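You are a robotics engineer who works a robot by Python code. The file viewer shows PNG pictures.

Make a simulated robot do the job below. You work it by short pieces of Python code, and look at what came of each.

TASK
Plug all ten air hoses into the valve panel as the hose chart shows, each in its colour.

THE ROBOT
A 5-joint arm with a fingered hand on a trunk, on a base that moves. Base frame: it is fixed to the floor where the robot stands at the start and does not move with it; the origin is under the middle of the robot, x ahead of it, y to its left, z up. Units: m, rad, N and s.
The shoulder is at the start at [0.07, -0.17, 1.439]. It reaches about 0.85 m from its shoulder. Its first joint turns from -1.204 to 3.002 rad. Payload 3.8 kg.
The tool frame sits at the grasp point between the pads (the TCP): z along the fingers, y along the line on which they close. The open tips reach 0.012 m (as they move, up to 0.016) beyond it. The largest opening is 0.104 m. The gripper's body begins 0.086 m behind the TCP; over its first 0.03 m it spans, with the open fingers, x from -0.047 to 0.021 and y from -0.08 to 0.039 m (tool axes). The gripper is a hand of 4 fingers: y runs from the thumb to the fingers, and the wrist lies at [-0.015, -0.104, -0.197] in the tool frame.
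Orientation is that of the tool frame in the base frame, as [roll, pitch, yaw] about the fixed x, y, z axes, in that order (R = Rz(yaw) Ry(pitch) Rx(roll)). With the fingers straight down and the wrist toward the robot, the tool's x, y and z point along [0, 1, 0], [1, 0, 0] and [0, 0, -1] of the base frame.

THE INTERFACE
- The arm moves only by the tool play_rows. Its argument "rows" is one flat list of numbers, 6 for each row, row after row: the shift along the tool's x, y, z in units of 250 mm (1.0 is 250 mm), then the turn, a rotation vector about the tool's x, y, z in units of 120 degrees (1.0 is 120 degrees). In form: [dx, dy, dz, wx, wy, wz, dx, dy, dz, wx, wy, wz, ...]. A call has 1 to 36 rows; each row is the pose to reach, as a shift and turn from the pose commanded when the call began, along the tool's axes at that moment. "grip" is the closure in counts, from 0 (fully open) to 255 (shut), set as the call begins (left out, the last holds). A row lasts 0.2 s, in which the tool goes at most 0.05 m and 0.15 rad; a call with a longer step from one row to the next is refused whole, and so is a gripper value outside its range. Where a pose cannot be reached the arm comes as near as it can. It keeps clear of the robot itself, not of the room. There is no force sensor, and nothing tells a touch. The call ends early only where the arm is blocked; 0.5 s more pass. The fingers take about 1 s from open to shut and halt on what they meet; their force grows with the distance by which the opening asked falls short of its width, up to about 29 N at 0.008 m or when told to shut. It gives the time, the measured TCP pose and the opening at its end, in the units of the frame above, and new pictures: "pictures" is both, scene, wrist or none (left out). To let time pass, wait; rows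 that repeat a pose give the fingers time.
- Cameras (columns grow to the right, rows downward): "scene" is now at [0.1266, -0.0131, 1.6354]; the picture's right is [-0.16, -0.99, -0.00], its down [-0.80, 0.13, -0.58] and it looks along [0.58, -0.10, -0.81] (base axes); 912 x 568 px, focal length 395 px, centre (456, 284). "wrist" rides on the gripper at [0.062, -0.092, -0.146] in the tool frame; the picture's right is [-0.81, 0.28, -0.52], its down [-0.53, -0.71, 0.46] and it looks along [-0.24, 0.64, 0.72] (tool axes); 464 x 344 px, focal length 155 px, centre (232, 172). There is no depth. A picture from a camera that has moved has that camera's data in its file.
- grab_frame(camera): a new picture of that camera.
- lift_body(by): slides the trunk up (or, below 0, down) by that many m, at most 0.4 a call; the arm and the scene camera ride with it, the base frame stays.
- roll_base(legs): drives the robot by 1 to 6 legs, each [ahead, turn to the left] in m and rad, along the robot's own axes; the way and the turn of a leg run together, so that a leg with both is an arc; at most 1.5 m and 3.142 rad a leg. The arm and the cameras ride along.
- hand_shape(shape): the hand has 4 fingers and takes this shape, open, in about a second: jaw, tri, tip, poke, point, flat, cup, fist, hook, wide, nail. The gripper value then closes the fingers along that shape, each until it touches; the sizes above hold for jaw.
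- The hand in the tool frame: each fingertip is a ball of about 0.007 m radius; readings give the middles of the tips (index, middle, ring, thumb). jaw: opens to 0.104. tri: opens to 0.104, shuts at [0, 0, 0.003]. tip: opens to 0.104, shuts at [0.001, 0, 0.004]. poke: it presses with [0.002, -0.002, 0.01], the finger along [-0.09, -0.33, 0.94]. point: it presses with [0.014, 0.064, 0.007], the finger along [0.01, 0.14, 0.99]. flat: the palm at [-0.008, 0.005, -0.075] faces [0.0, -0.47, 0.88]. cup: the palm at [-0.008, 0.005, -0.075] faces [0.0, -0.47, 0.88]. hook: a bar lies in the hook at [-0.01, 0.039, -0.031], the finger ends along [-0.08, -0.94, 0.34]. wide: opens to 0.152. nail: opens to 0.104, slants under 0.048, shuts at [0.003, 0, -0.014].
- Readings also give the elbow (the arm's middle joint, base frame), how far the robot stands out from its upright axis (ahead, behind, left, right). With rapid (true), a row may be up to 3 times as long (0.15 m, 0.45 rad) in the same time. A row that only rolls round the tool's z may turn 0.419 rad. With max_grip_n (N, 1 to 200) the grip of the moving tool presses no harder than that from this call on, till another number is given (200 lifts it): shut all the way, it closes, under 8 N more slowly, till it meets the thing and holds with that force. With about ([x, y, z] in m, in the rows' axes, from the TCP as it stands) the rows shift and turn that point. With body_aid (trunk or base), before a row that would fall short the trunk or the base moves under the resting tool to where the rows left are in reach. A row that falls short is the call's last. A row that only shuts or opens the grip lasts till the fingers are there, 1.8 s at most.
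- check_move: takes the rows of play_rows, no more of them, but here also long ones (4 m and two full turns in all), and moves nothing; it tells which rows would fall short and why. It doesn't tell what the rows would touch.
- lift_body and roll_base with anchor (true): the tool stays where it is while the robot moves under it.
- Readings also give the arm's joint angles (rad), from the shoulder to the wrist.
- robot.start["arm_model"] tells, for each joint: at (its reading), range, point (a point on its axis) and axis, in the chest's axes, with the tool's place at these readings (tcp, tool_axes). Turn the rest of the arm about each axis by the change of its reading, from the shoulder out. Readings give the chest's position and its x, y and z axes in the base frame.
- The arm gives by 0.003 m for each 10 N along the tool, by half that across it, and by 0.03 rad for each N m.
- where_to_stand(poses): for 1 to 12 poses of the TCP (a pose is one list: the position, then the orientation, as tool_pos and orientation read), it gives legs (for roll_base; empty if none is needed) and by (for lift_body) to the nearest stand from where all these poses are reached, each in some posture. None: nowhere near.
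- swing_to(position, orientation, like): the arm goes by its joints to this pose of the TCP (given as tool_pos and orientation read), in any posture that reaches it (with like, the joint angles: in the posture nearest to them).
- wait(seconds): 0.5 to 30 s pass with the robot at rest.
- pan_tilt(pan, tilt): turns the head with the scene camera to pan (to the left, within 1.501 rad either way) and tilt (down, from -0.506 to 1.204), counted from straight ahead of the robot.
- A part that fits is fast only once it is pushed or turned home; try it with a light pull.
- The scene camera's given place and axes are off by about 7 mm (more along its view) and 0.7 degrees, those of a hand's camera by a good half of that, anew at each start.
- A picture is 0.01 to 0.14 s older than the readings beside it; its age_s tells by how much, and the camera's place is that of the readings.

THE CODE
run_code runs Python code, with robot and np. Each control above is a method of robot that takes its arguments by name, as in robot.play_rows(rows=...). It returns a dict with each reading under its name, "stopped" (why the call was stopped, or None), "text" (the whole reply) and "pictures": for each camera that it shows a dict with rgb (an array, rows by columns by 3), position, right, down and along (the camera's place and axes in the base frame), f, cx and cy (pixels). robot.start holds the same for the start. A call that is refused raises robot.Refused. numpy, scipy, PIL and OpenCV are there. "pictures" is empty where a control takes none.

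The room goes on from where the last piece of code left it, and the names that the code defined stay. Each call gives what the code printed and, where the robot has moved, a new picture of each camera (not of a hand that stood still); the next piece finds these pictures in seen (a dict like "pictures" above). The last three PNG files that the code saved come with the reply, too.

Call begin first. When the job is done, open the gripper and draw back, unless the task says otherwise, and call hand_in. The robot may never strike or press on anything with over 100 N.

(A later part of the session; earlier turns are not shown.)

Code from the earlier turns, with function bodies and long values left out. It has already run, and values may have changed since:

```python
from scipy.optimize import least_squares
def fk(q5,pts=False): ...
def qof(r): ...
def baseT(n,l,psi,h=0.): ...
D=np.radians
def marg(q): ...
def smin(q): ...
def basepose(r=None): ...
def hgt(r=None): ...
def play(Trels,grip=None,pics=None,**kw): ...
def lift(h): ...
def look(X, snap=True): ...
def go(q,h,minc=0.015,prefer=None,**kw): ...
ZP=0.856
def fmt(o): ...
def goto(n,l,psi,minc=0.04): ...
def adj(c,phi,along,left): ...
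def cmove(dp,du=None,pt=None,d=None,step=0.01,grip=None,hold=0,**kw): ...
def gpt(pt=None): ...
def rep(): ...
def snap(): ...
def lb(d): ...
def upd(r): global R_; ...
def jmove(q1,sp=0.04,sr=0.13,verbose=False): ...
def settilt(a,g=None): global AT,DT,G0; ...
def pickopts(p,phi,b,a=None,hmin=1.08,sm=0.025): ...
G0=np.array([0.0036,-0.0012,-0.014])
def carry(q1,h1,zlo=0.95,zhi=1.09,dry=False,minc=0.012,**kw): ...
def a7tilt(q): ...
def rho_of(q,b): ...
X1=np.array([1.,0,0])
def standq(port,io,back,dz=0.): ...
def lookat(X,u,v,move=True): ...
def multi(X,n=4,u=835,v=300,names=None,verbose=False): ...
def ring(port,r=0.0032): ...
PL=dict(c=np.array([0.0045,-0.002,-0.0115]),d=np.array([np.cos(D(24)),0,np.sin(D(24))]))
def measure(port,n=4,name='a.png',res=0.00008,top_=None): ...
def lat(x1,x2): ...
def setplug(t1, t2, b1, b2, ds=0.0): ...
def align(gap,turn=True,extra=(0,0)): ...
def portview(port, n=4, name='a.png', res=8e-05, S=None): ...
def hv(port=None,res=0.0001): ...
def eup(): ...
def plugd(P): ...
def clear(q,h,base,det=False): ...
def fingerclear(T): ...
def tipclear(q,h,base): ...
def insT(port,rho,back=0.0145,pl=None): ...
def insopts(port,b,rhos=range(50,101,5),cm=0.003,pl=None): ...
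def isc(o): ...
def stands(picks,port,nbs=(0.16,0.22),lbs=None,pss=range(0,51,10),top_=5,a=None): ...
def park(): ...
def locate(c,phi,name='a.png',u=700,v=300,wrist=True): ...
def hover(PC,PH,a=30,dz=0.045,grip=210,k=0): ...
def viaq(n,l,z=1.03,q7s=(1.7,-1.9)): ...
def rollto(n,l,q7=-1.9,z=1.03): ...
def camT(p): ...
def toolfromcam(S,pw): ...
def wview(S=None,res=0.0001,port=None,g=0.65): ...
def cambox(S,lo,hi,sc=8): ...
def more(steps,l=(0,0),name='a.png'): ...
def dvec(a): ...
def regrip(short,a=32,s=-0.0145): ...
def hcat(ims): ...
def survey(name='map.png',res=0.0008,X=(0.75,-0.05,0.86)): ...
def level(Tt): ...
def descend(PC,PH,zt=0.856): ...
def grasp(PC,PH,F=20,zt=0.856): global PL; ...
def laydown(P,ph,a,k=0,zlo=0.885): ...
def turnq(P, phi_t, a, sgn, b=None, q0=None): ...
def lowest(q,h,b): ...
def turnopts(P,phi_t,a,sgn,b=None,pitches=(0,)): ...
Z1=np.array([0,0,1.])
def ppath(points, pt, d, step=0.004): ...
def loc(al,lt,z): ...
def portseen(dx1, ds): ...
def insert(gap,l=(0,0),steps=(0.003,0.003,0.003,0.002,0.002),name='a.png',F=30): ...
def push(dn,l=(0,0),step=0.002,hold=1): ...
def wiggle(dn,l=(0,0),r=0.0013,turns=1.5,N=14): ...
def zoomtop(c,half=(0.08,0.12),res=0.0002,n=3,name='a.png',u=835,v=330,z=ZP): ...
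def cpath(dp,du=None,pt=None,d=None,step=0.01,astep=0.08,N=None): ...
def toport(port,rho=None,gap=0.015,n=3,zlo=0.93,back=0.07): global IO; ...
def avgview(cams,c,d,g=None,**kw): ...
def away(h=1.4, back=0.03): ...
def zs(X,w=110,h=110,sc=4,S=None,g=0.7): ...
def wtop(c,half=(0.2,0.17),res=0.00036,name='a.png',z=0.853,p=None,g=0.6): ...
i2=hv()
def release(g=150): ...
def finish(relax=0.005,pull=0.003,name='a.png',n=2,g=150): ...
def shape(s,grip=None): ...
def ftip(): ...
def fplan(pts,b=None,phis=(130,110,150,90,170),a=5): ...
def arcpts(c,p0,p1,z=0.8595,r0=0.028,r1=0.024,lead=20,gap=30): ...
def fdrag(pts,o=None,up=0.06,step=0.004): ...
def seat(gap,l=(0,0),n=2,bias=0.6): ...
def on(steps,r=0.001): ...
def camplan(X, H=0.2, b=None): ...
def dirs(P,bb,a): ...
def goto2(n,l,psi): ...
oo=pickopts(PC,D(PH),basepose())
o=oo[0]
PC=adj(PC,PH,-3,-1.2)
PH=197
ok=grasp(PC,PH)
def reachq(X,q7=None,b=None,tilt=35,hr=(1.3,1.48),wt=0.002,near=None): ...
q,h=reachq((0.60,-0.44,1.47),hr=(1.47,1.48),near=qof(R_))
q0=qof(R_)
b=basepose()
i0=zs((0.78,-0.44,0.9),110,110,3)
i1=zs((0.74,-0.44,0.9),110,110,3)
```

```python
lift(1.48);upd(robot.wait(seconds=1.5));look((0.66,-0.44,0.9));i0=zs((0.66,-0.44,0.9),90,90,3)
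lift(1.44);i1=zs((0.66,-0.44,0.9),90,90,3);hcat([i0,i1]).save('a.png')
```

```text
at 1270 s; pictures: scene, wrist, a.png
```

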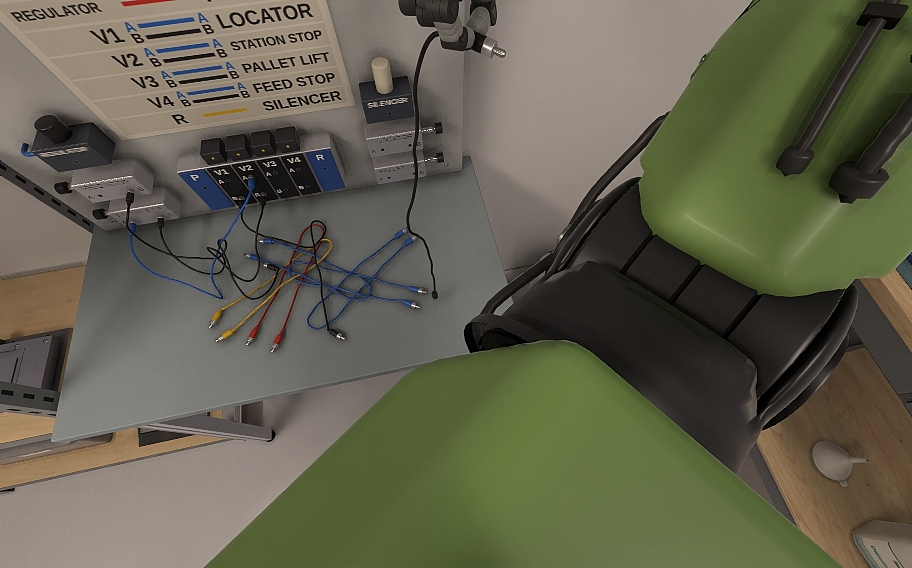

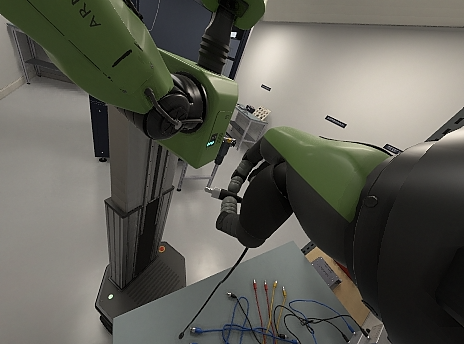

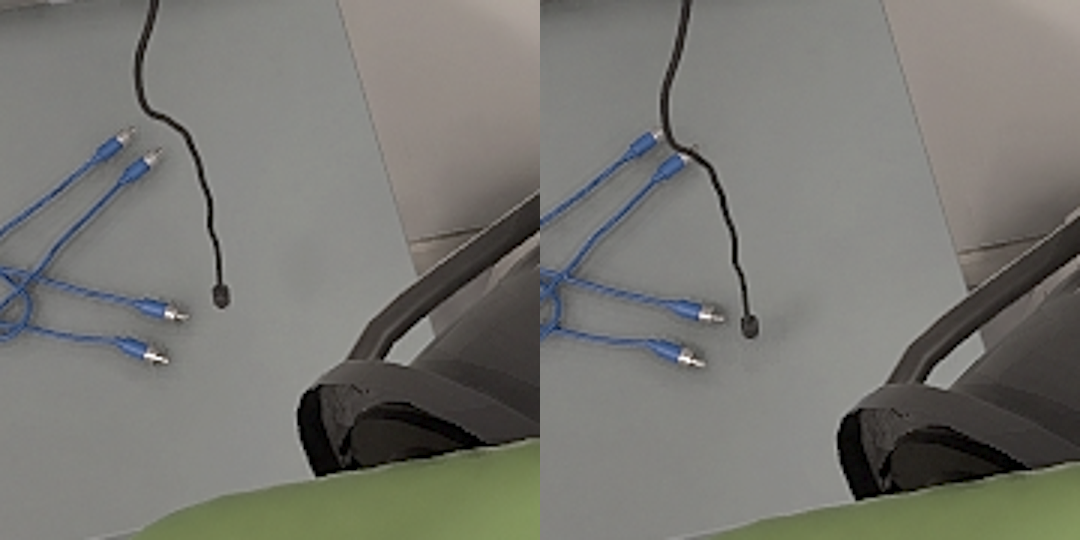

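```python
def pmove(dp,step=0.01,d=None):
    rel,qs=cpath(dp,None,G0,Z1 if d is None else d,step=step);b=basepose();assert min(min(clear(q,hgt(),b),tipclear(q,hgt(),b)) for q in qs)>0.01
    return play(rel)
pmove([-0.035,-0.06,0]);upd(robot.wait(seconds=2.0));rep();i0=zs((0.62,-0.45,0.88),70,70,3)
lb(-0.035);i1=zs((0.62,-0.45,0.88),70,70,3)
pmove([0.09,0.0,-0.04]);i2=zs((0.62,-0.45,0.88),70,70,3);hcat([i0,i1,i2]).save('a.png');rep()
```

```text
Traceback (most recent call last):
  File "code186", line 4, in <module>
    pmove([-0.035,-0.06,0]);upd(robot.wait(seconds=2.0));rep();i0=zs((0.62,-0.45,0.88),70,70,3)
    ~~~~~^^^^^^^^^^^^^^^^^^
  File "code186", line 2, in pmove
    rel,qs=cpath(dp,None,G0,Z1 if d is None else d,step=step);b=basepose();assert min(min(clear(q,hgt(),b),tipclear(q,hgt(),b)) for q in qs)>0.01
           ~~~~~^^^^^^^^^^^^^^^^^^^^^^^^^^^^^^^^^^^^^^^^^^^^^
  File "code114", line 3, in cpath
    rel,qs=_cpath0(dp,du,pt,d,step,astep,N)
           ~~~~~~~^^^^^^^^^^^^^^^^^^^^^^^^^
  File "code24", line 13, in cpath
    assert e<1e-4 and marg(q)>0.026,('ik',e,q)
           ^^^^^^^^^^^^^^^^^^^^^^^^
AssertionError: ('ik', np.float64(0.005708027673897139), array([-0.2916,  2.4605,  1.899 ,  1.8462,  0.7552]))
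at 1270 s; pictures: none, as the robot has not moved
```

```python
def pq(X,q=None,h=None,b=None):
    q=(qof(R_) if q is None else q).copy();h=hgt() if h is None else h;b=b or basepose();q00=q.copy();z0=(baseT(*b,h)@fk(q))[:3,2]
    def f(x):
        T=baseT(*b,h)@fk(np.r_[x,q00[4]]);return np.r_[((T@np.r_[G0,1])[:3]-X)*100,0.5*(T[:3,2]-z0),0.2*(x-q00[:4]),20*max(0,0.09-marg(np.r_[x,q00[4]]))]
    s=least_squares(f,q[:4]);q=np.r_[s.x,q00[4]];assert np.linalg.norm(f(s.x)[:3])<0.5,f(s.x)
    return q
def pmove(dp,sp=0.02):
    q0=qof(R_);q=pq(gpt()+np.array(dp));b=basepose();assert min(min(clear(q0+(q-q0)*t,hgt(),b),tipclear(q0+(q-q0)*t,hgt(),b)) for t in np.linspace(0.1,1,10))>0.01
    return jmove(q,sp=sp,sr=0.1)
pmove([-0.035,-0.06,0],0.01);upd(robot.wait(seconds=2.0));rep();i0=zs((0.62,-0.45,0.88),70,70,3)
lb(-0.035);i1=zs((0.62,-0.45,0.88),70,70,3)
pmove([0.09,0.0,-0.04],0.01);i2=zs((0.62,-0.45,0.88),70,70,3);hcat([i0,i1,i2]).save('a.png');rep()
```

```text
G [ 0.5617 -0.4979  1.4359] phi -123.5 pitch -10.9 ytilt 39.2 h 1.440 w 0.0057 tips [ 0.0055  0.0089 -0.013   0.0043 -0.0122 -0.0154] tipz [1.442  1.4302]
G [ 0.6526 -0.5006  1.3609] phi -139.7 pitch -2.1 ytilt 32.5 h 1.401 w 0.0057 tips [ 0.0054  0.009  -0.014   0.0043 -0.0122 -0.0154] tipz [1.3671 1.3563]
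at 1279 s; pictures: scene, wrist, a.png
```

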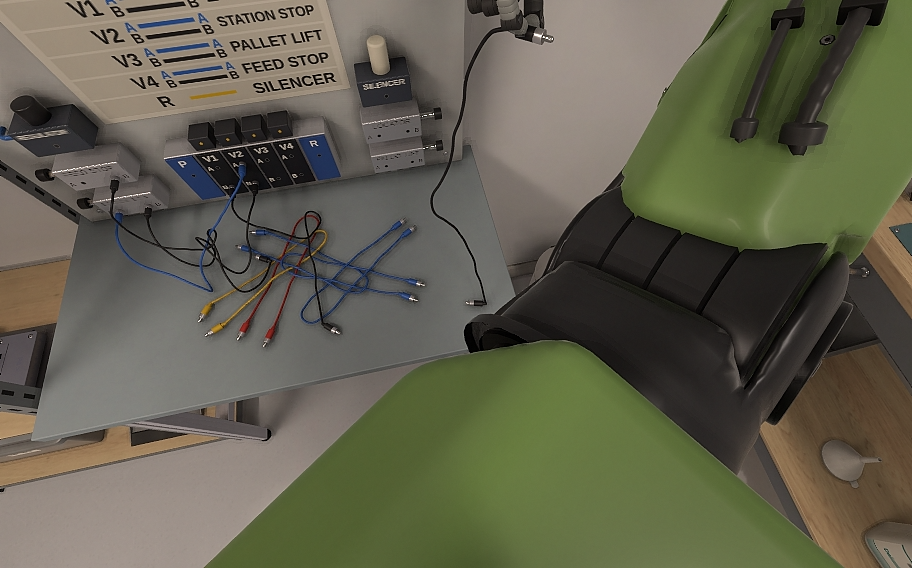

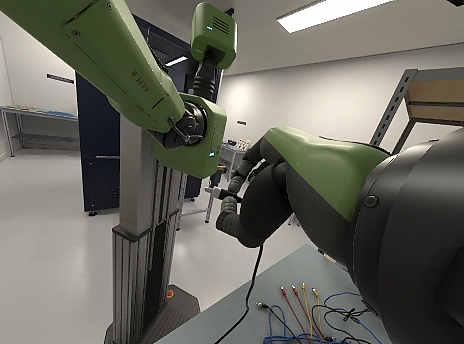

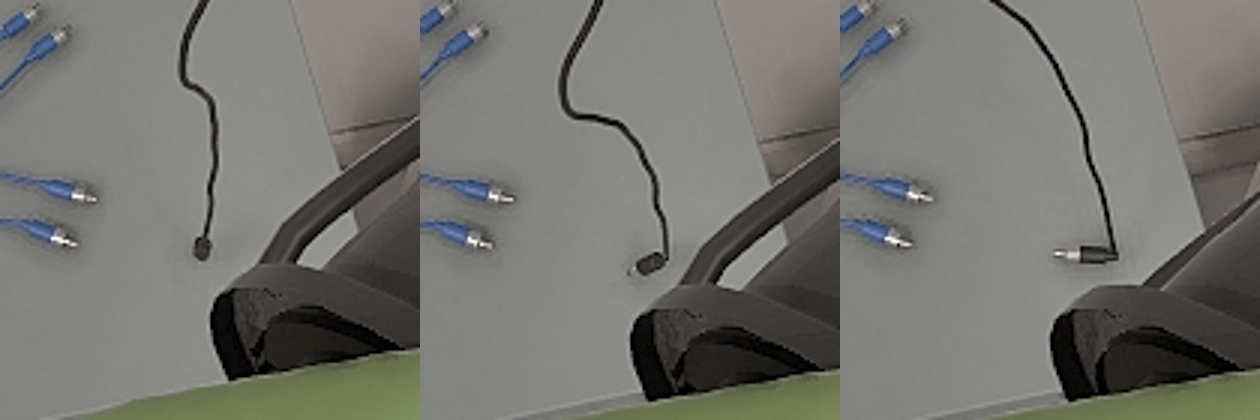

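```python
pmove([0.12,0.08,-0.10]);i0=zs((0.70,-0.44,0.88),90,90,3)
lift(1.25);rep();rollto(0.76,-0.38,q7=-1.6,z=1.06);look((0.72,-0.42,0.9));i1=zs((0.72,-0.42,0.88),90,90,3);hcat([i0,i1]).save('b.png')
for o in insopts('PB',basepose(),range(55,101,5)): print(fmt(o))
toport('PB',rho=70)
```

```text
G [ 0.7756 -0.4236  1.11  ] phi -154.8 pitch -13.9 ytilt -1.0 h 1.254 w 0.0057 tips [ 0.0054  0.009  -0.014   0.0043 -0.0122 -0.0154] tipz [1.1103 1.1117]
via [-1.05  2.3   2.   -0.1   0.  ] h 1.43 [ 0.7489 -0.4177  1.06  ] tilt 22
rho=60 q=[-1.    2.35  1.68  0.03 -1.44] h=1.234 c=0.022 fc=0.05 vis=-6.33 m=0.152 s=0.106
rho=65 q=[-0.91  2.27  1.71  0.08 -1.47] h=1.205 c=0.023 fc=0.05 vis=-10.574 m=0.245 s=0.104
rho=70 q=[-0.82  2.19  1.72  0.13 -1.5 ] h=1.18 c=0.024 fc=0.05 vis=-7.148 m=0.328 s=0.103
rho=75 q=[-0.75  2.13  1.73  0.18 -1.52] h=1.156 c=0.026 fc=0.05 vis=-2.171 m=0.404 s=0.101
rho=80 q=[-0.68  2.06  1.73  0.23 -1.53] h=1.134 c=0.029 fc=0.05 vis=2.961 m=0.474 s=0.098
rho=85 q=[-0.61  2.    1.73  0.28 -1.53] h=1.113 c=0.031 fc=0.05 vis=7.875 m=0.542 s=0.095
rho=90 q=[-0.54  1.94  1.73  0.32 -1.53] h=1.092 c=0.033 fc=0.05 vis=10.19 m=0.607 s=0.09
rho=70 q=[-0.82  2.19  1.72  0.13 -1.5 ] h=1.18 c=0.024 fc=0.05 vis=-7.148 m=0.328 s=0.103
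rho 76
tip gap 13.4 mm; port at x1 -0.6 x2 -0.9; dir [ 1.      0.0028 -0.0009] e [-0.7058 -0.7084] [-0.9742  0.2257] reg shift [0.8 0.7 1. ] w 0.0049
at 1312 s; pictures: scene, wrist, b.png, a.png
```

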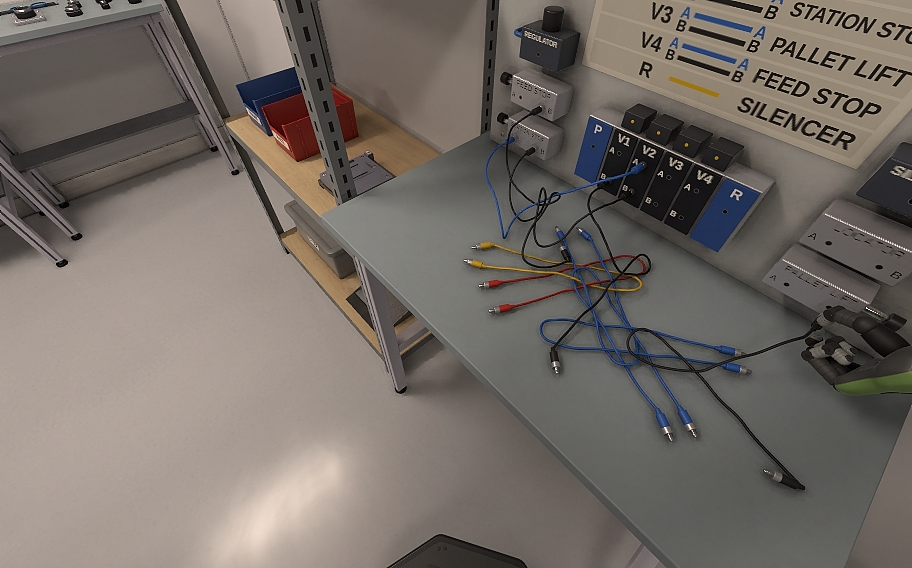

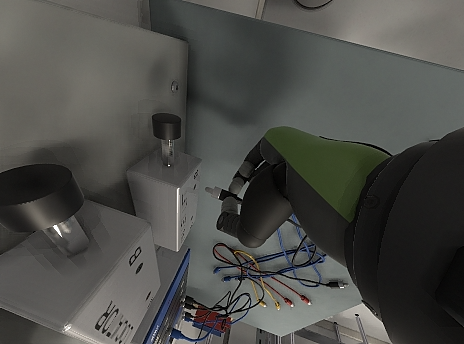

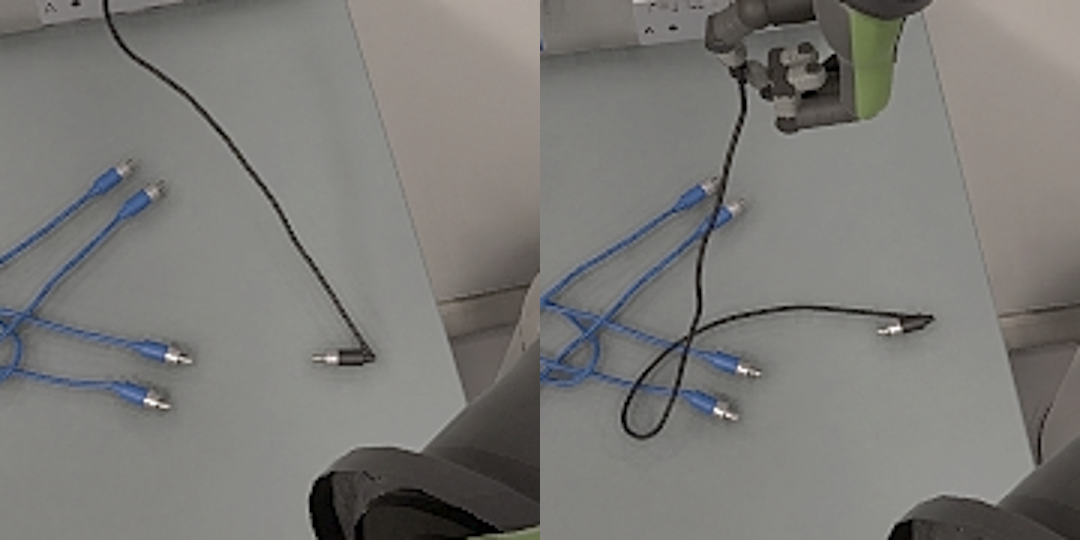

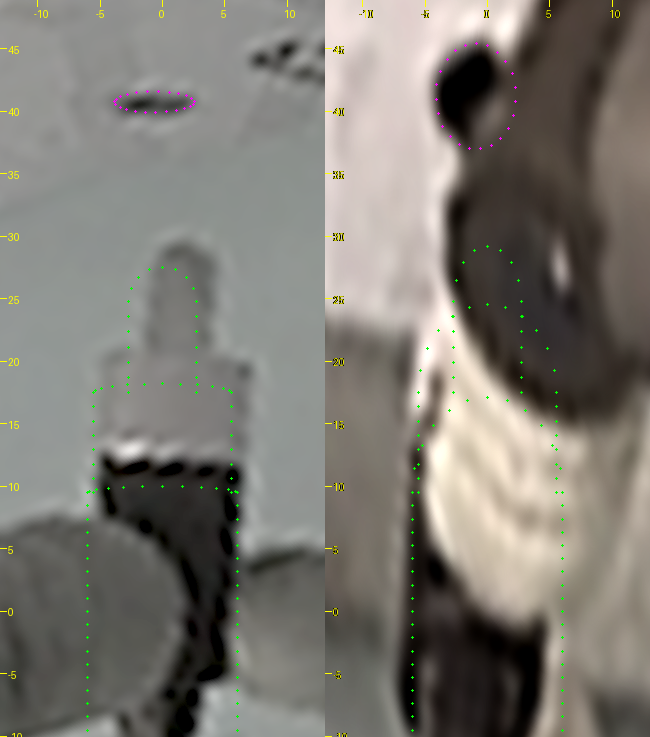

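```python
cmove([-0.03,0,0],None,PL['c'],PL['d']);toport('PB',rho=88,back=0.06)
```

```text
rho=90 q=[-0.54  1.94  1.73  0.33 -1.52] h=1.089 c=0.033 fc=0.05 vis=9.911 m=0.611 s=0.089
rho 105
tip gap 14.8 mm; port at x1 -1.0 x2 -1.1; dir [1.     0.0018 0.0009] e [-0.2717 -0.9624] [-0.9634  0.2682] reg shift [ 0.2 -0.4  0.3] w 0.0054
at 1321 s; pictures: scene, wrist, a.png
```

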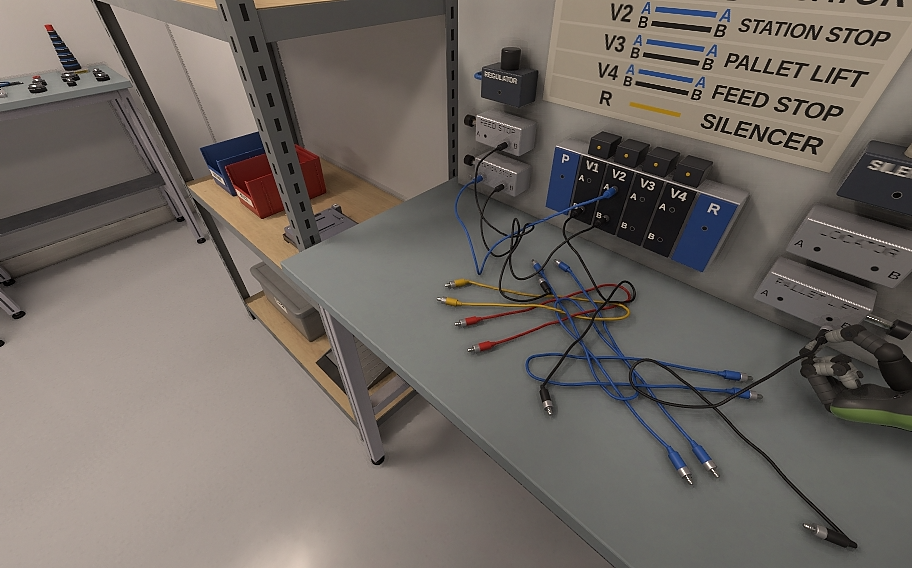

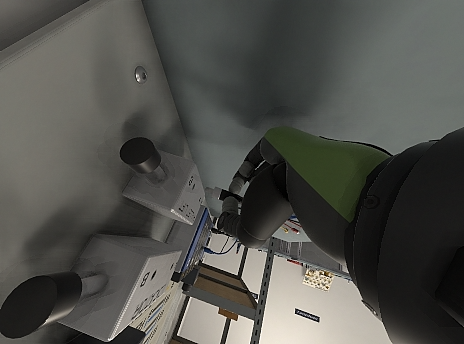

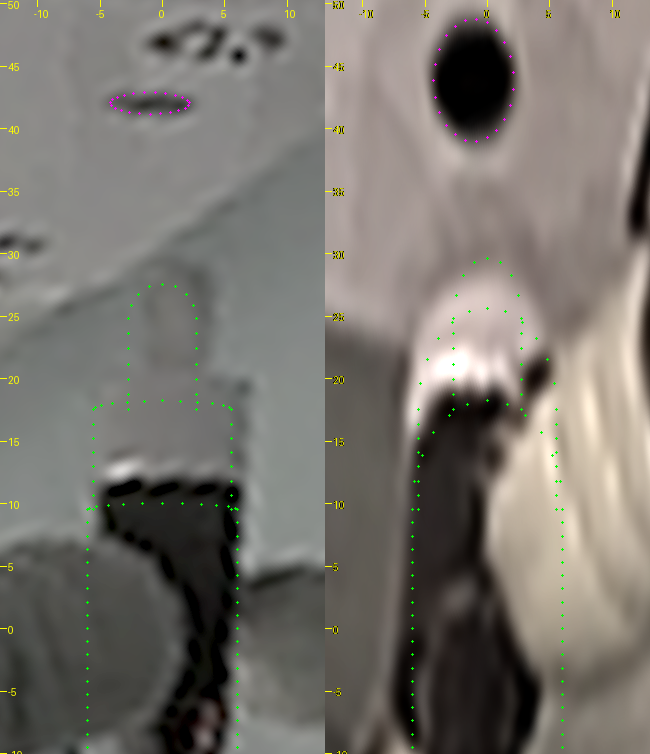

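```python
setplug(1.5,-0.1,0.4,-1.0,2);align(0.003);print('rho %.0f'%rho_of(qof(R_),basepose()),clear(qof(R_),hgt(),basepose(),True));measure('PB',3)
```

```text
plug in hand [ 0.0051 -0.0018 -0.0093] a 20.2 b 1.4
move [9.8 1.7 2.2]
rho 96 (0.0334, 'table', 6)
tip gap 2.4 mm; port at x1 1.3 x2 0.5; dir [ 1.     -0.0031 -0.0028] e [-0.422  -0.9066] [-0.9657  0.2595] reg shift [0.9 1.1 0. ] w 0.0054
at 1326 s; pictures: scene, wrist, a.png
```

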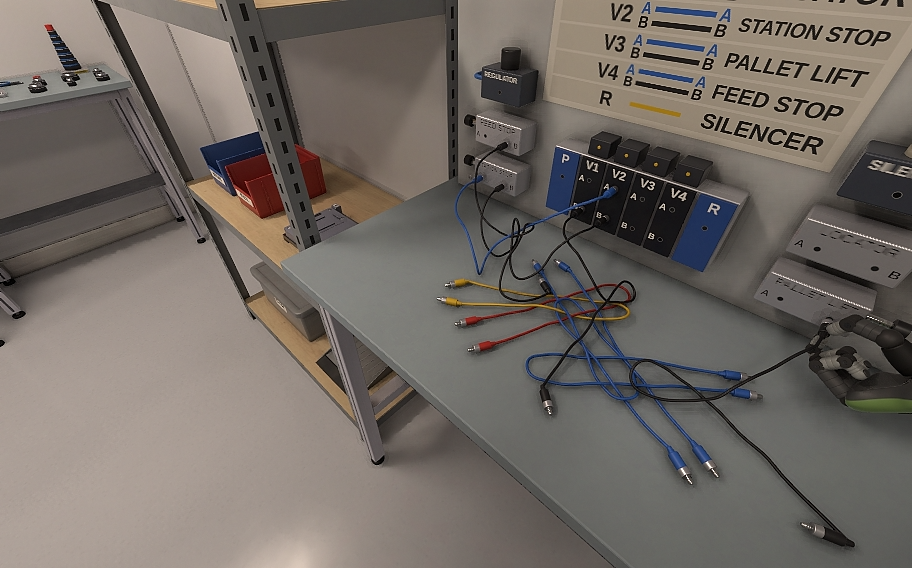

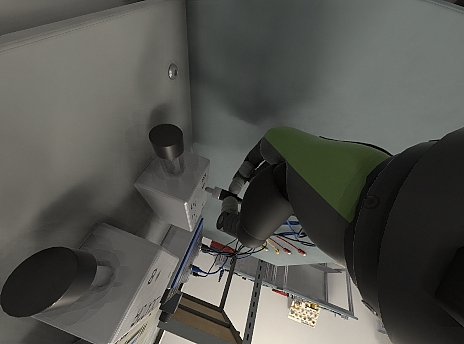

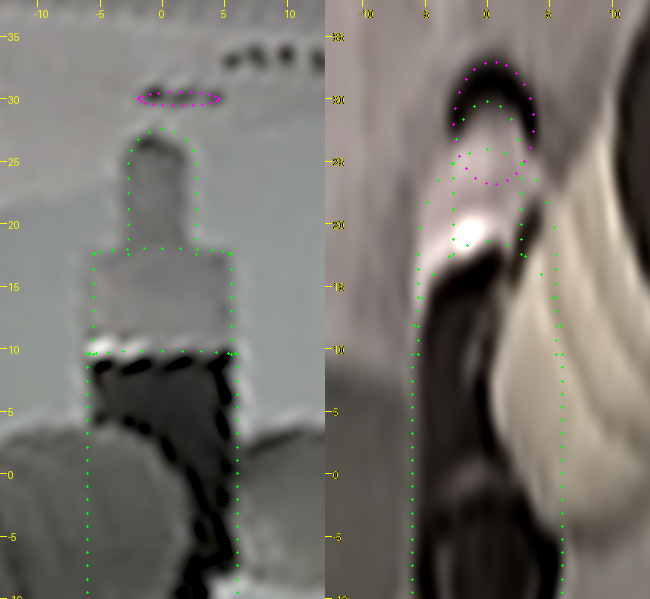

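```python
push(0.0,(1.7,0));seat(0.003,(0,0),3)
```

```text
push 0.0 -> tip [-2.1 -1.5  1.1] w 0.0054
push 3.5 -> tip [ 0.1 -0.4 -1.1] w 0.0054
wiggle 3.5 -> tip [ 3.4  1.4 -0.5] w 0.0053
wiggle 3.0 -> tip [ 4.2  0.2 -0.3] w 0.0053
wiggle 3.0 -> tip [ 7.1  0.3 -0.7] w 0.0052
(0.0366, 'table', 6) rho 91
at 1340 s; pictures: scene, wrist, a.png
```

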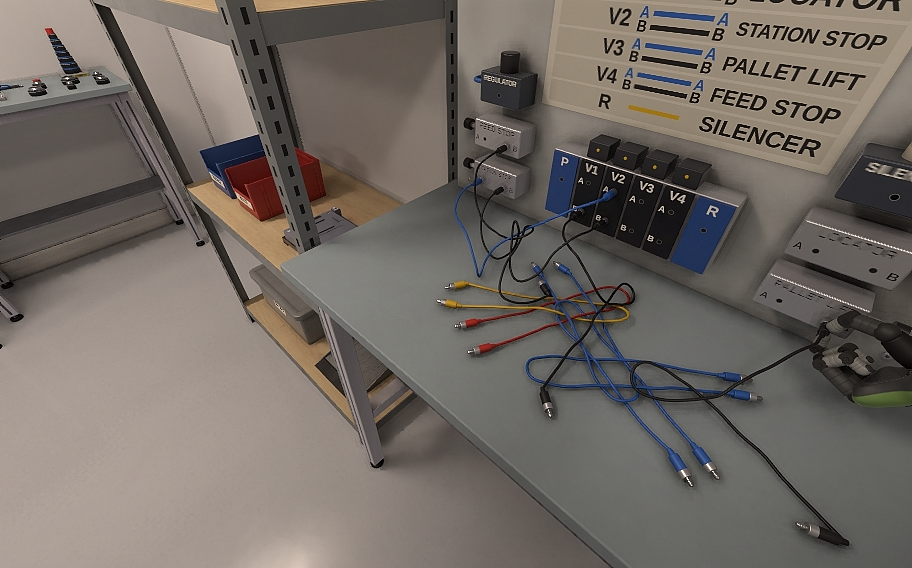

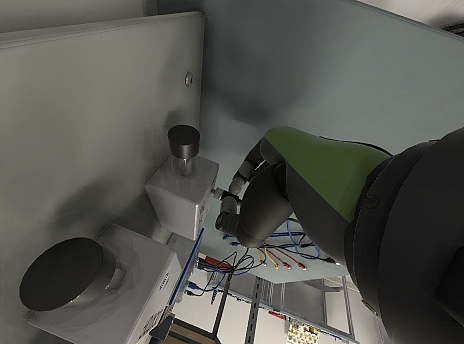

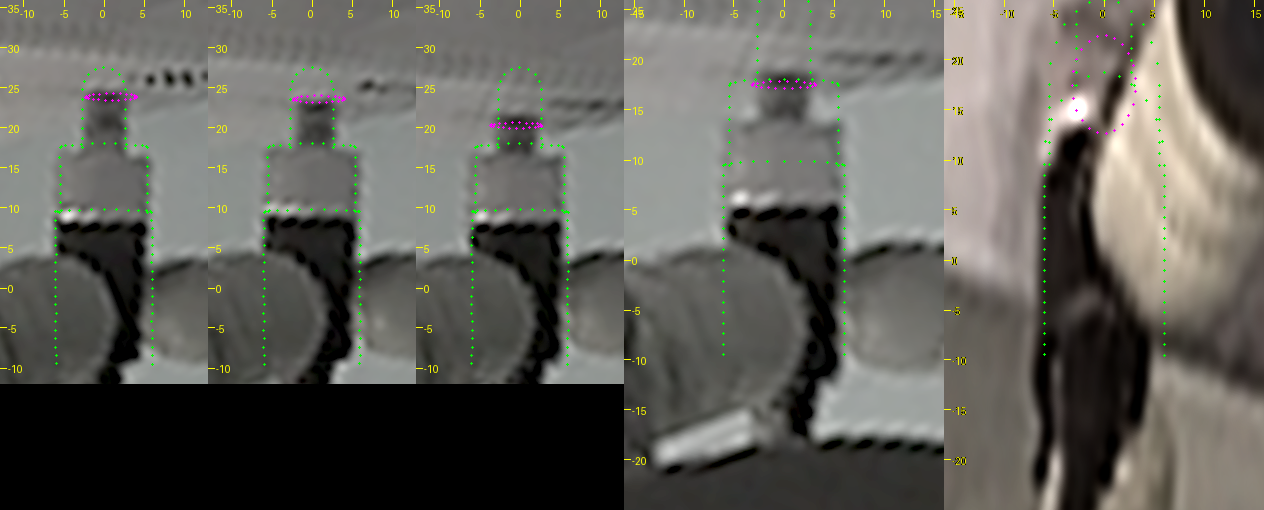

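```python
on([(3,(0,1.3)),(2.5,(0,0.3)),(2,(0,0))])
```

```text
wiggle 3.0 -> tip [ 8.6 -1.2  1. ] w 0.0052
wiggle 2.5 -> tip [11.9 -1.4 -0.7] w 0.0045
wiggle 2.0 -> tip [14.7 -0.7 -0.8] w 0.0043
(0.0308, 'rrod', 7) rho 88
at 1352 s; pictures: scene, wrist, a.png
```

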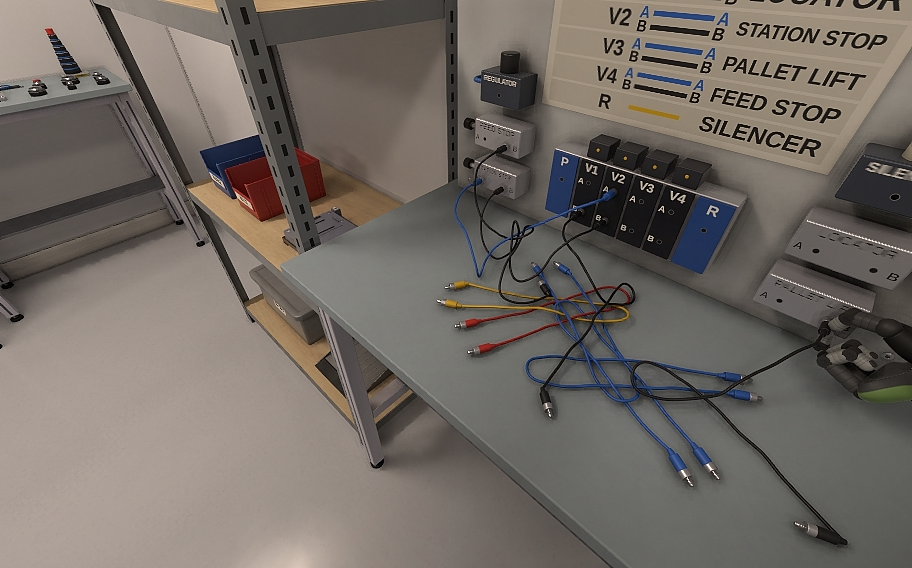

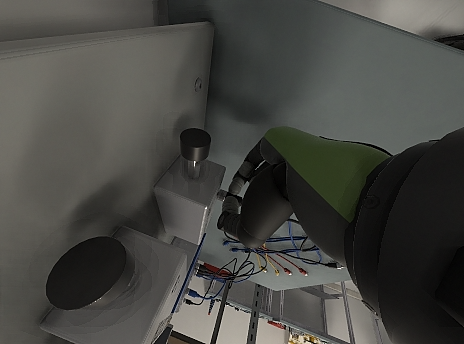

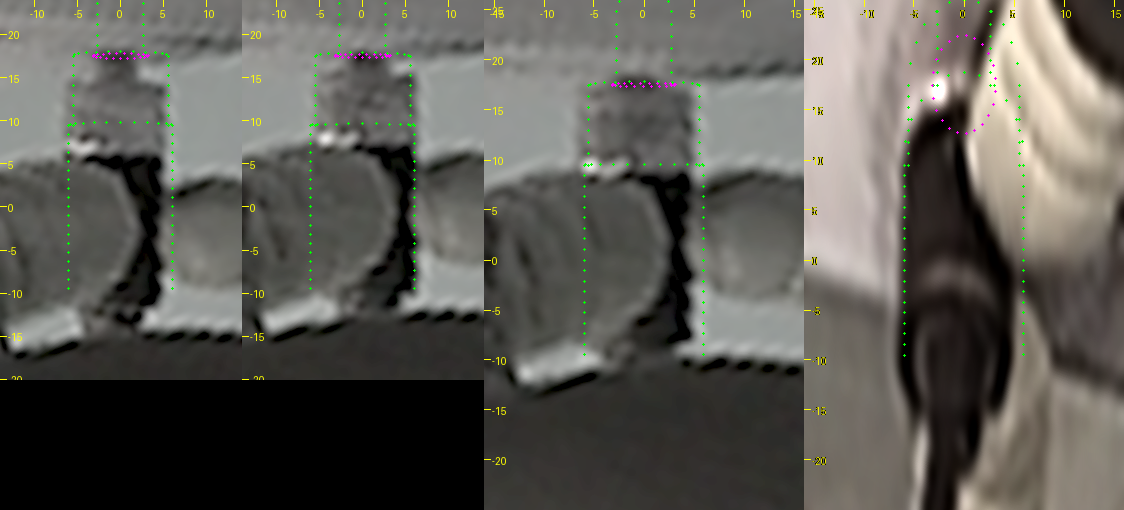

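```python
on([(2,(0.4,0.7)),(1.3,(0,0))],r=0.0008)
```

```text
wiggle 2.0 -> tip [15.5 -1.9 -0.7] w 0.0042
wiggle 1.3 -> tip [15.8 -2.2 -0.6] w 0.0043
(0.0284, 'rrod', 7) rho 87
at 1362 s; pictures: scene, wrist, a.png
```

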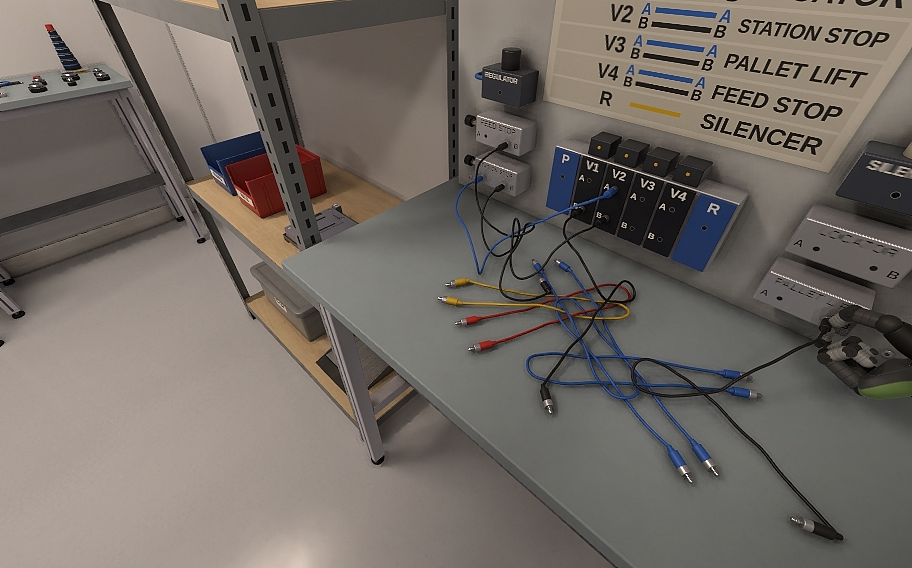

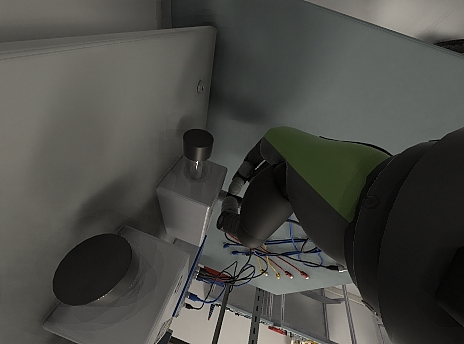

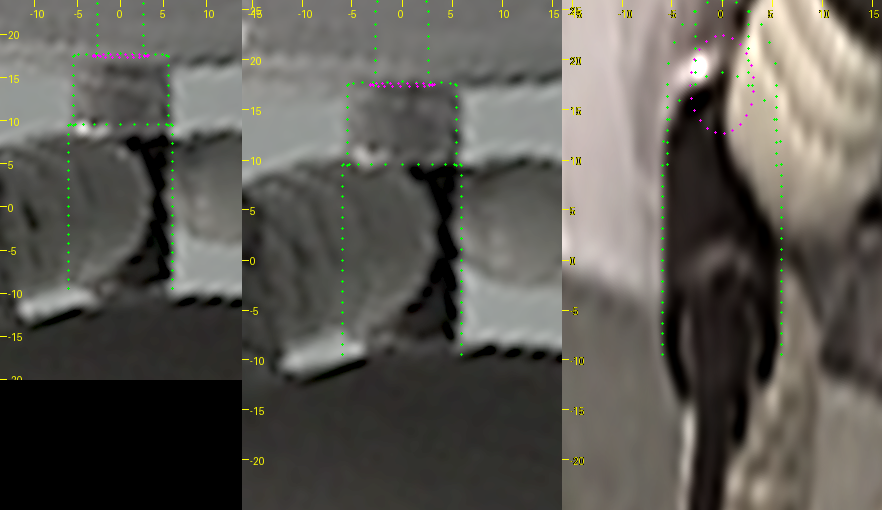

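```python
wiggle(0.001,r=0.0006,N=8,turns=1);finish(0.005,g=160)
```

```text
wiggle 1.0 -> tip [16.2 -2.7 -0.9] w 0.0043
push -5.0 -> tip [14.1 -2.4 -0.2] w 0.0036
push -3.0 -> tip [15.3 -2.3  0.3] w 0.0045
push -1.0 -> tip [14.  -2.4  0.4] w 0.0045
push 2.1 -> tip [15.1 -2.5  1.2] w 0.0062
at 1376 s; pictures: scene, wrist, a.png
```

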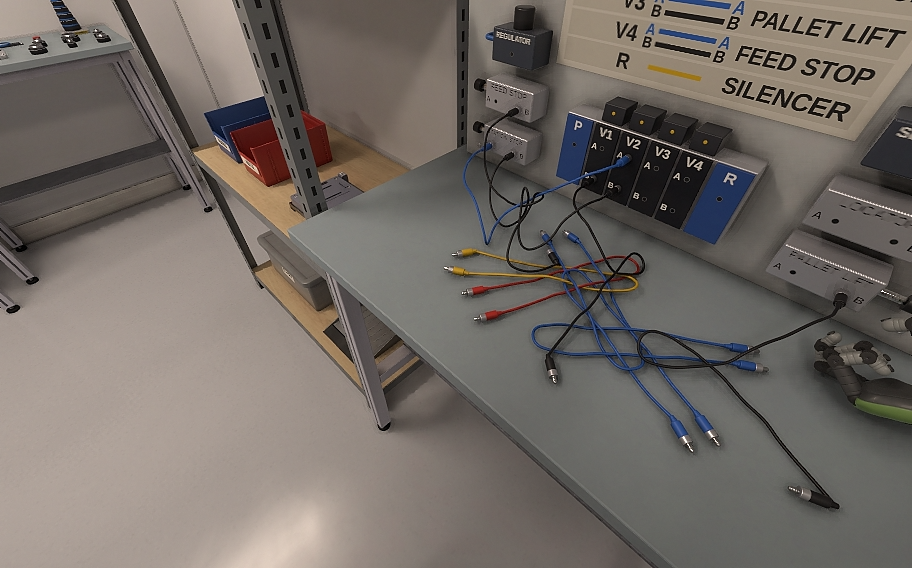

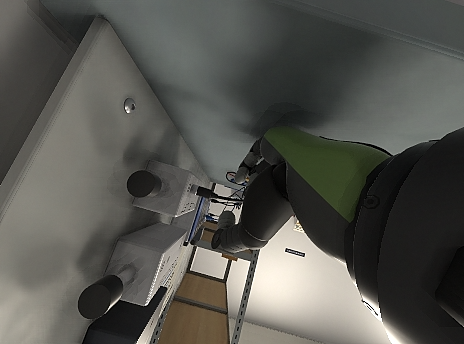

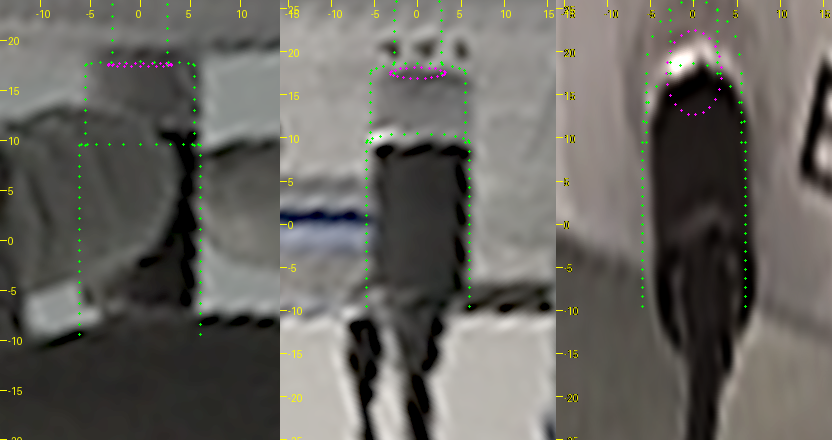

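```python
print(clear(qof(R_),hgt(),basepose(),True),rho_of(qof(R_),basepose()));play([np.eye(4)],grip=210);away(1.36)
zoomtop((0.68,-0.38),half=(0.14,0.17),res=0.00036,u=456,v=330)
```

```text
(0.0057, 'table', 6) 119.7078958820052
no draw-back
lift clear 0.015
at 1385 s; pictures: scene, wrist, a.png
```

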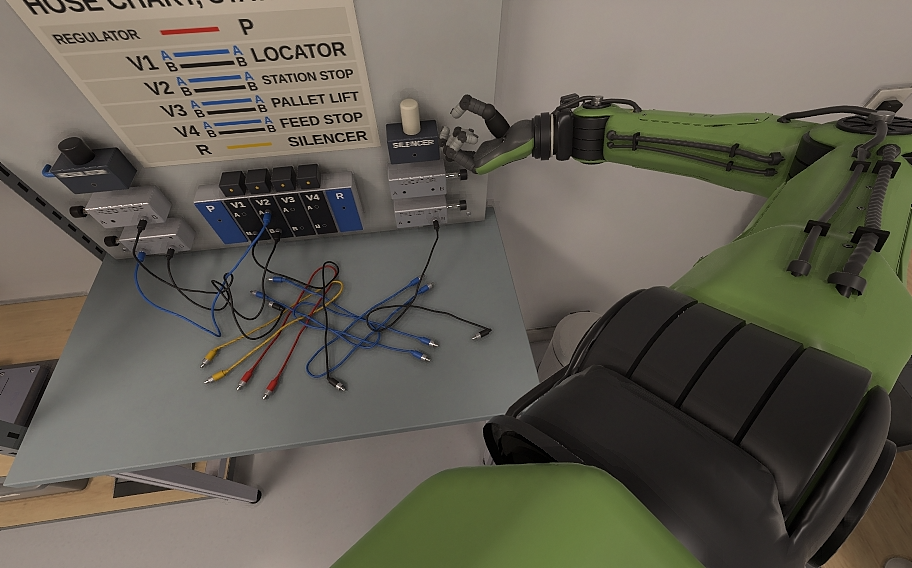

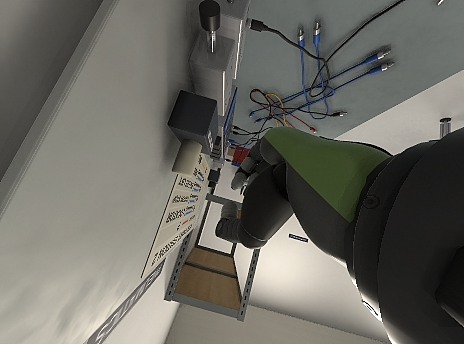

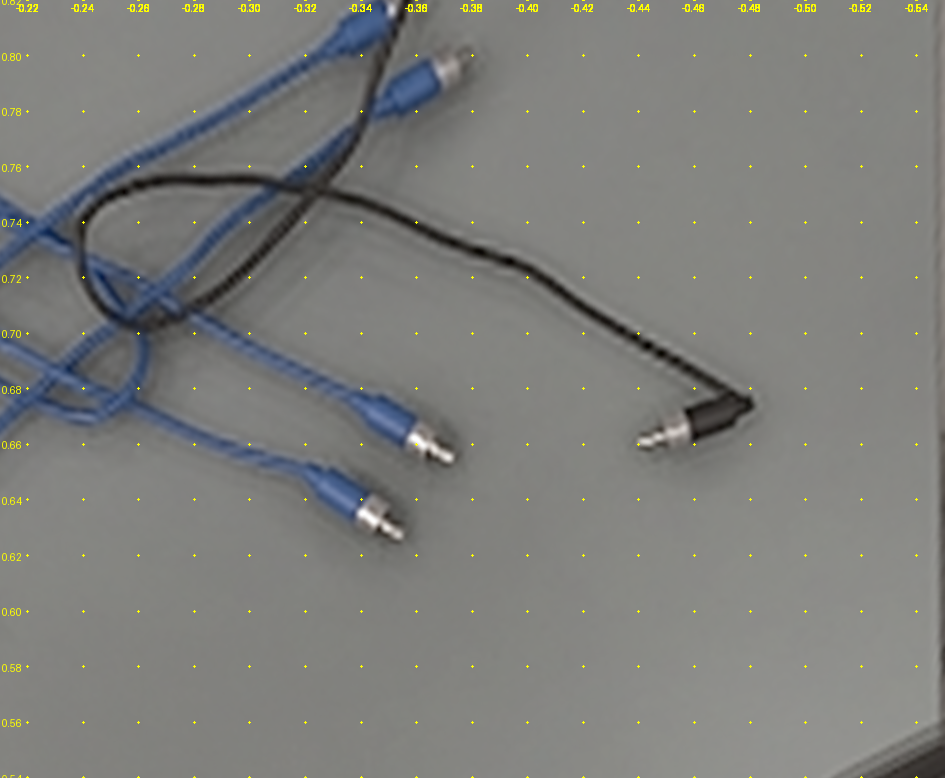

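```python
def release(g=160):
    play([np.eye(4)],grip=200);cmove(-0.004*X1+0.001*eup(),step=0.005);play([np.eye(4)],grip=g)
    b=basepose();r0=rho_of(qof(R_),b);dp=-0.031*X1+0.02*eup()
    try:
        rel,qs=cpath(dp,step=0.006);ok=abs(rho_of(qs[-1],b)-r0)<22 and min(clear(q,hgt(),b) for q in qs[len(qs)//2:])>0.012
    except AssertionError: ok=False
    if ok: play(rel)
    else: print('base retreat');upd(robot.roll_base(legs=[[-0.05,0]]))
settilt(30);PC=np.array([0.670,-0.466,ZP]);PH=110
res=stands([(PC,PH)],'V3B',nbs=(0.19,0.22),lbs=np.arange(-0.25,0.11,0.05),pss=range(15,46,5))
for o in insopts('V3B',res[0][1],range(55,101,5)): print(fmt(o))
```

```text
8.56 n 0.22 l -0.05 psi 40 | q=[-0.88  1.03  0.61  1.16  1.62] h=1.328 c=0.042 m=0.271 s=0.091 || rho=95 q=[-0.66  1.48  1.47  0.5  -1.89] h=1.247 c=0.013 fc=0.036 vis=9.271 m=0.495 s=0.11
8.55 n 0.22 l -0.10 psi 45 | q=[-0.85  0.92  0.66  1.05  1.57] h=1.373 c=0.042 m=0.299 s=0.091 || rho=85 q=[-0.76  1.55  1.56  0.26 -1.87] h=1.281 c=0.021 fc=0.036 vis=8.43 m=0.392 s=0.109
8.54 n 0.22 l -0.15 psi 45 | q=[-0.86  0.89  0.85  0.86  1.55] h=1.4 c=0.042 m=0.295 s=0.095 || rho=80 q=[-0.79  1.75  1.69  0.09 -1.71] h=1.253 c=0.021 fc=0.035 vis=9.846 m=0.364 s=0.108
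8.53 n 0.22 l -0.20 psi 45 | q=[-0.86  0.87  1.04  0.68  1.53] h=1.414 c=0.042 m=0.292 s=0.094 || rho=85 q=[-0.69  1.82  1.78  0.05 -1.58] h=1.198 c=0.021 fc=0.036 vis=9.869 m=0.464 s=0.107
8.53 n 0.22 l -0.10 psi 40 | q=[-0.89  1.    0.83  0.95  1.59] h=1.362 c=0.042 m=0.264 s=0.101 || rho=90 q=[-0.67  1.64  1.63  0.3  -1.78] h=1.222 c=0.019 fc=0.037 vis=10.661 m=0.479 s=0.107
rho=60 q=[-1.07  1.97  1.59  0.03 -1.71] h=1.32 c=0.021 fc=0.024 vis=-5.027 m=0.081 s=0.106
rho=65 q=[-1.    1.89  1.59  0.09 -1.76] h=1.306 c=0.021 fc=0.027 vis=-1.076 m=0.154 s=0.106
rho=70 q=[-0.93  1.81  1.58  0.15 -1.8 ] h=1.294 c=0.021 fc=0.029 vis=4.138 m=0.22 s=0.106
rho=75 q=[-0.87  1.74  1.57  0.22 -1.83] h=1.283 c=0.021 fc=0.032 vis=8.54 m=0.281 s=0.106
rho=80 q=[-0.81  1.67  1.55  0.29 -1.85] h=1.273 c=0.021 fc=0.035 vis=8.73 m=0.338 s=0.106
rho=85 q=[-0.76  1.61  1.52  0.36 -1.87] h=1.264 c=0.021 fc=0.036 vis=8.914 m=0.392 s=0.107
rho=90 q=[-0.71  1.54  1.5   0.43 -1.89] h=1.255 c=0.019 fc=0.037 vis=9.094 m=0.444 s=0.108
rho=95 q=[-0.66  1.48  1.47  0.5  -1.89] h=1.247 c=0.013 fc=0.036 vis=9.271 m=0.495 s=0.11
at 1385 s; pictures: none, as the robot has not moved
```

```python
rollto(0.70,-0.42,q7=1.4,z=1.04);print(park());print(goto2(0.218,-0.08,40))
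oo=pickopts(PC,D(PH),basepose());print([fmt(o) for o in oo])
o=oo[0];print(carry(o['q'],o['h']+0.11,zlo=0.96,zhi=1.25));locate(PC,PH,'a.png',u=600,v=330)
```

```text
via [-1.05  2.3   2.2  -0.3   0.  ] h 1.41 [ 0.6923 -0.4075  1.04  ] tilt 22
True
t=1411 base n 0.222 l -0.082 psi 39.2 h 1.410 q [-0.696  1.293  2.094 -0.29   1.395] tcp [ 0.7361 -0.0736  1.0257] w 0.0187 out [0.451, 0.272, 0.309, 0.571]
True
['q=[-0.89  1.02  0.78  1.    1.6 ] h=1.352 c=0.042 m=0.26 s=0.099']
NOTE: ["out of reach, approached as far as the arm can: row 4 (row 4: the arm can't take that pose from this posture; short by 0.025 m and 0.035 rad)"]
jmove off: at [-0.756  1.216  1.702  0.101  1.459] wanted [-0.8919  1.0192  0.7803  1.0026  1.5988] dh 0.000
True
at 1418 s; pictures: scene, wrist, a.png
```

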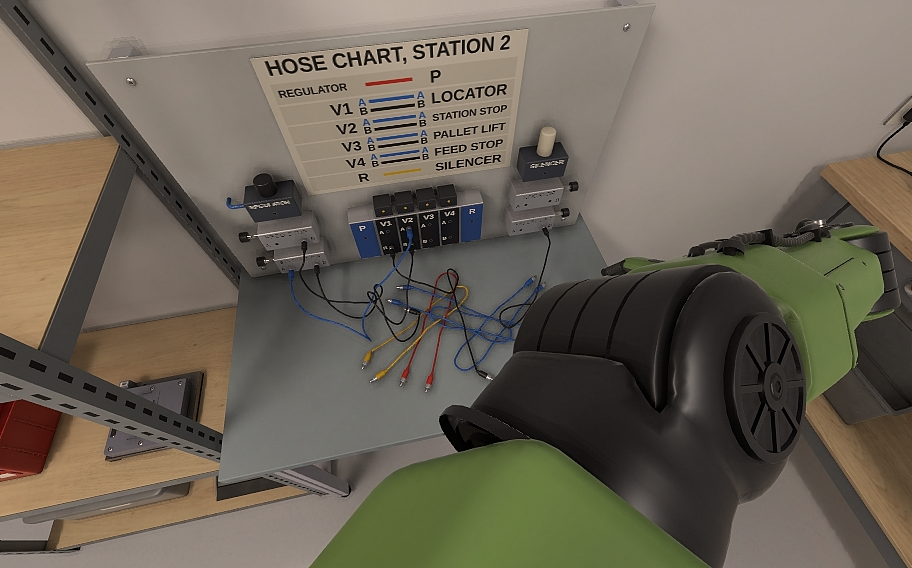

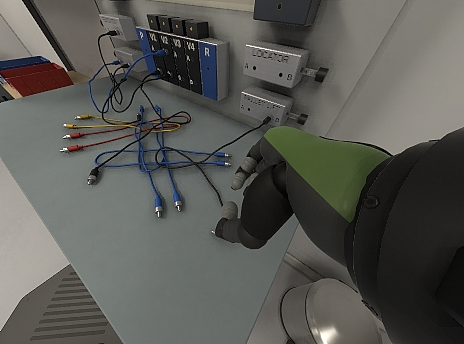

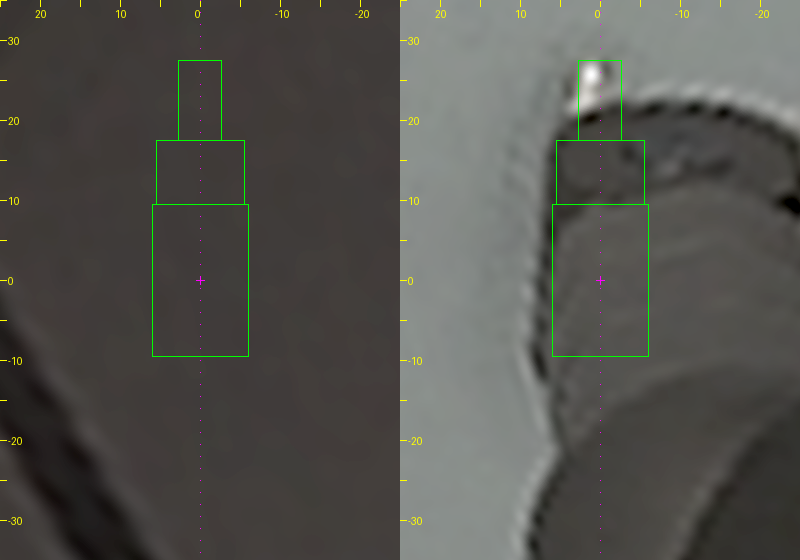

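```python
PC=adj(PC,PH,0,0.8);hover(PC,PH);ok=grasp(PC,PH);print(ok)
```

```text
q=[-0.89  1.02  0.78  1.    1.6 ] h=1.354 c=0.044 m=0.259 s=0.099
G [ 0.6706 -0.4668  0.858 ] phi 110.4 pitch -0.2 ytilt 0.3 h 1.353 w 0.0189 tips [ 0.0028  0.0156 -0.0149  0.0022 -0.0167 -0.0149] tipz [0.8585 0.858 ]
G [ 0.6729 -0.4647  0.858 ] phi 110.4 pitch -0.3 ytilt 0.5 h 1.352 w 0.0145 tips [ 0.0039  0.0125 -0.016   0.0024 -0.0132 -0.0163] tipz [0.86   0.8593]
G [ 0.6691 -0.4655  0.8876] phi 110.2 pitch -0.2 ytilt -0.0 h 1.384 w 0.0083 tips [ 0.003   0.0109 -0.0144  0.0028 -0.0116 -0.0148] tipz [0.8877 0.8879]
True
at 1427 s; pictures: scene, wrist, a.png
```

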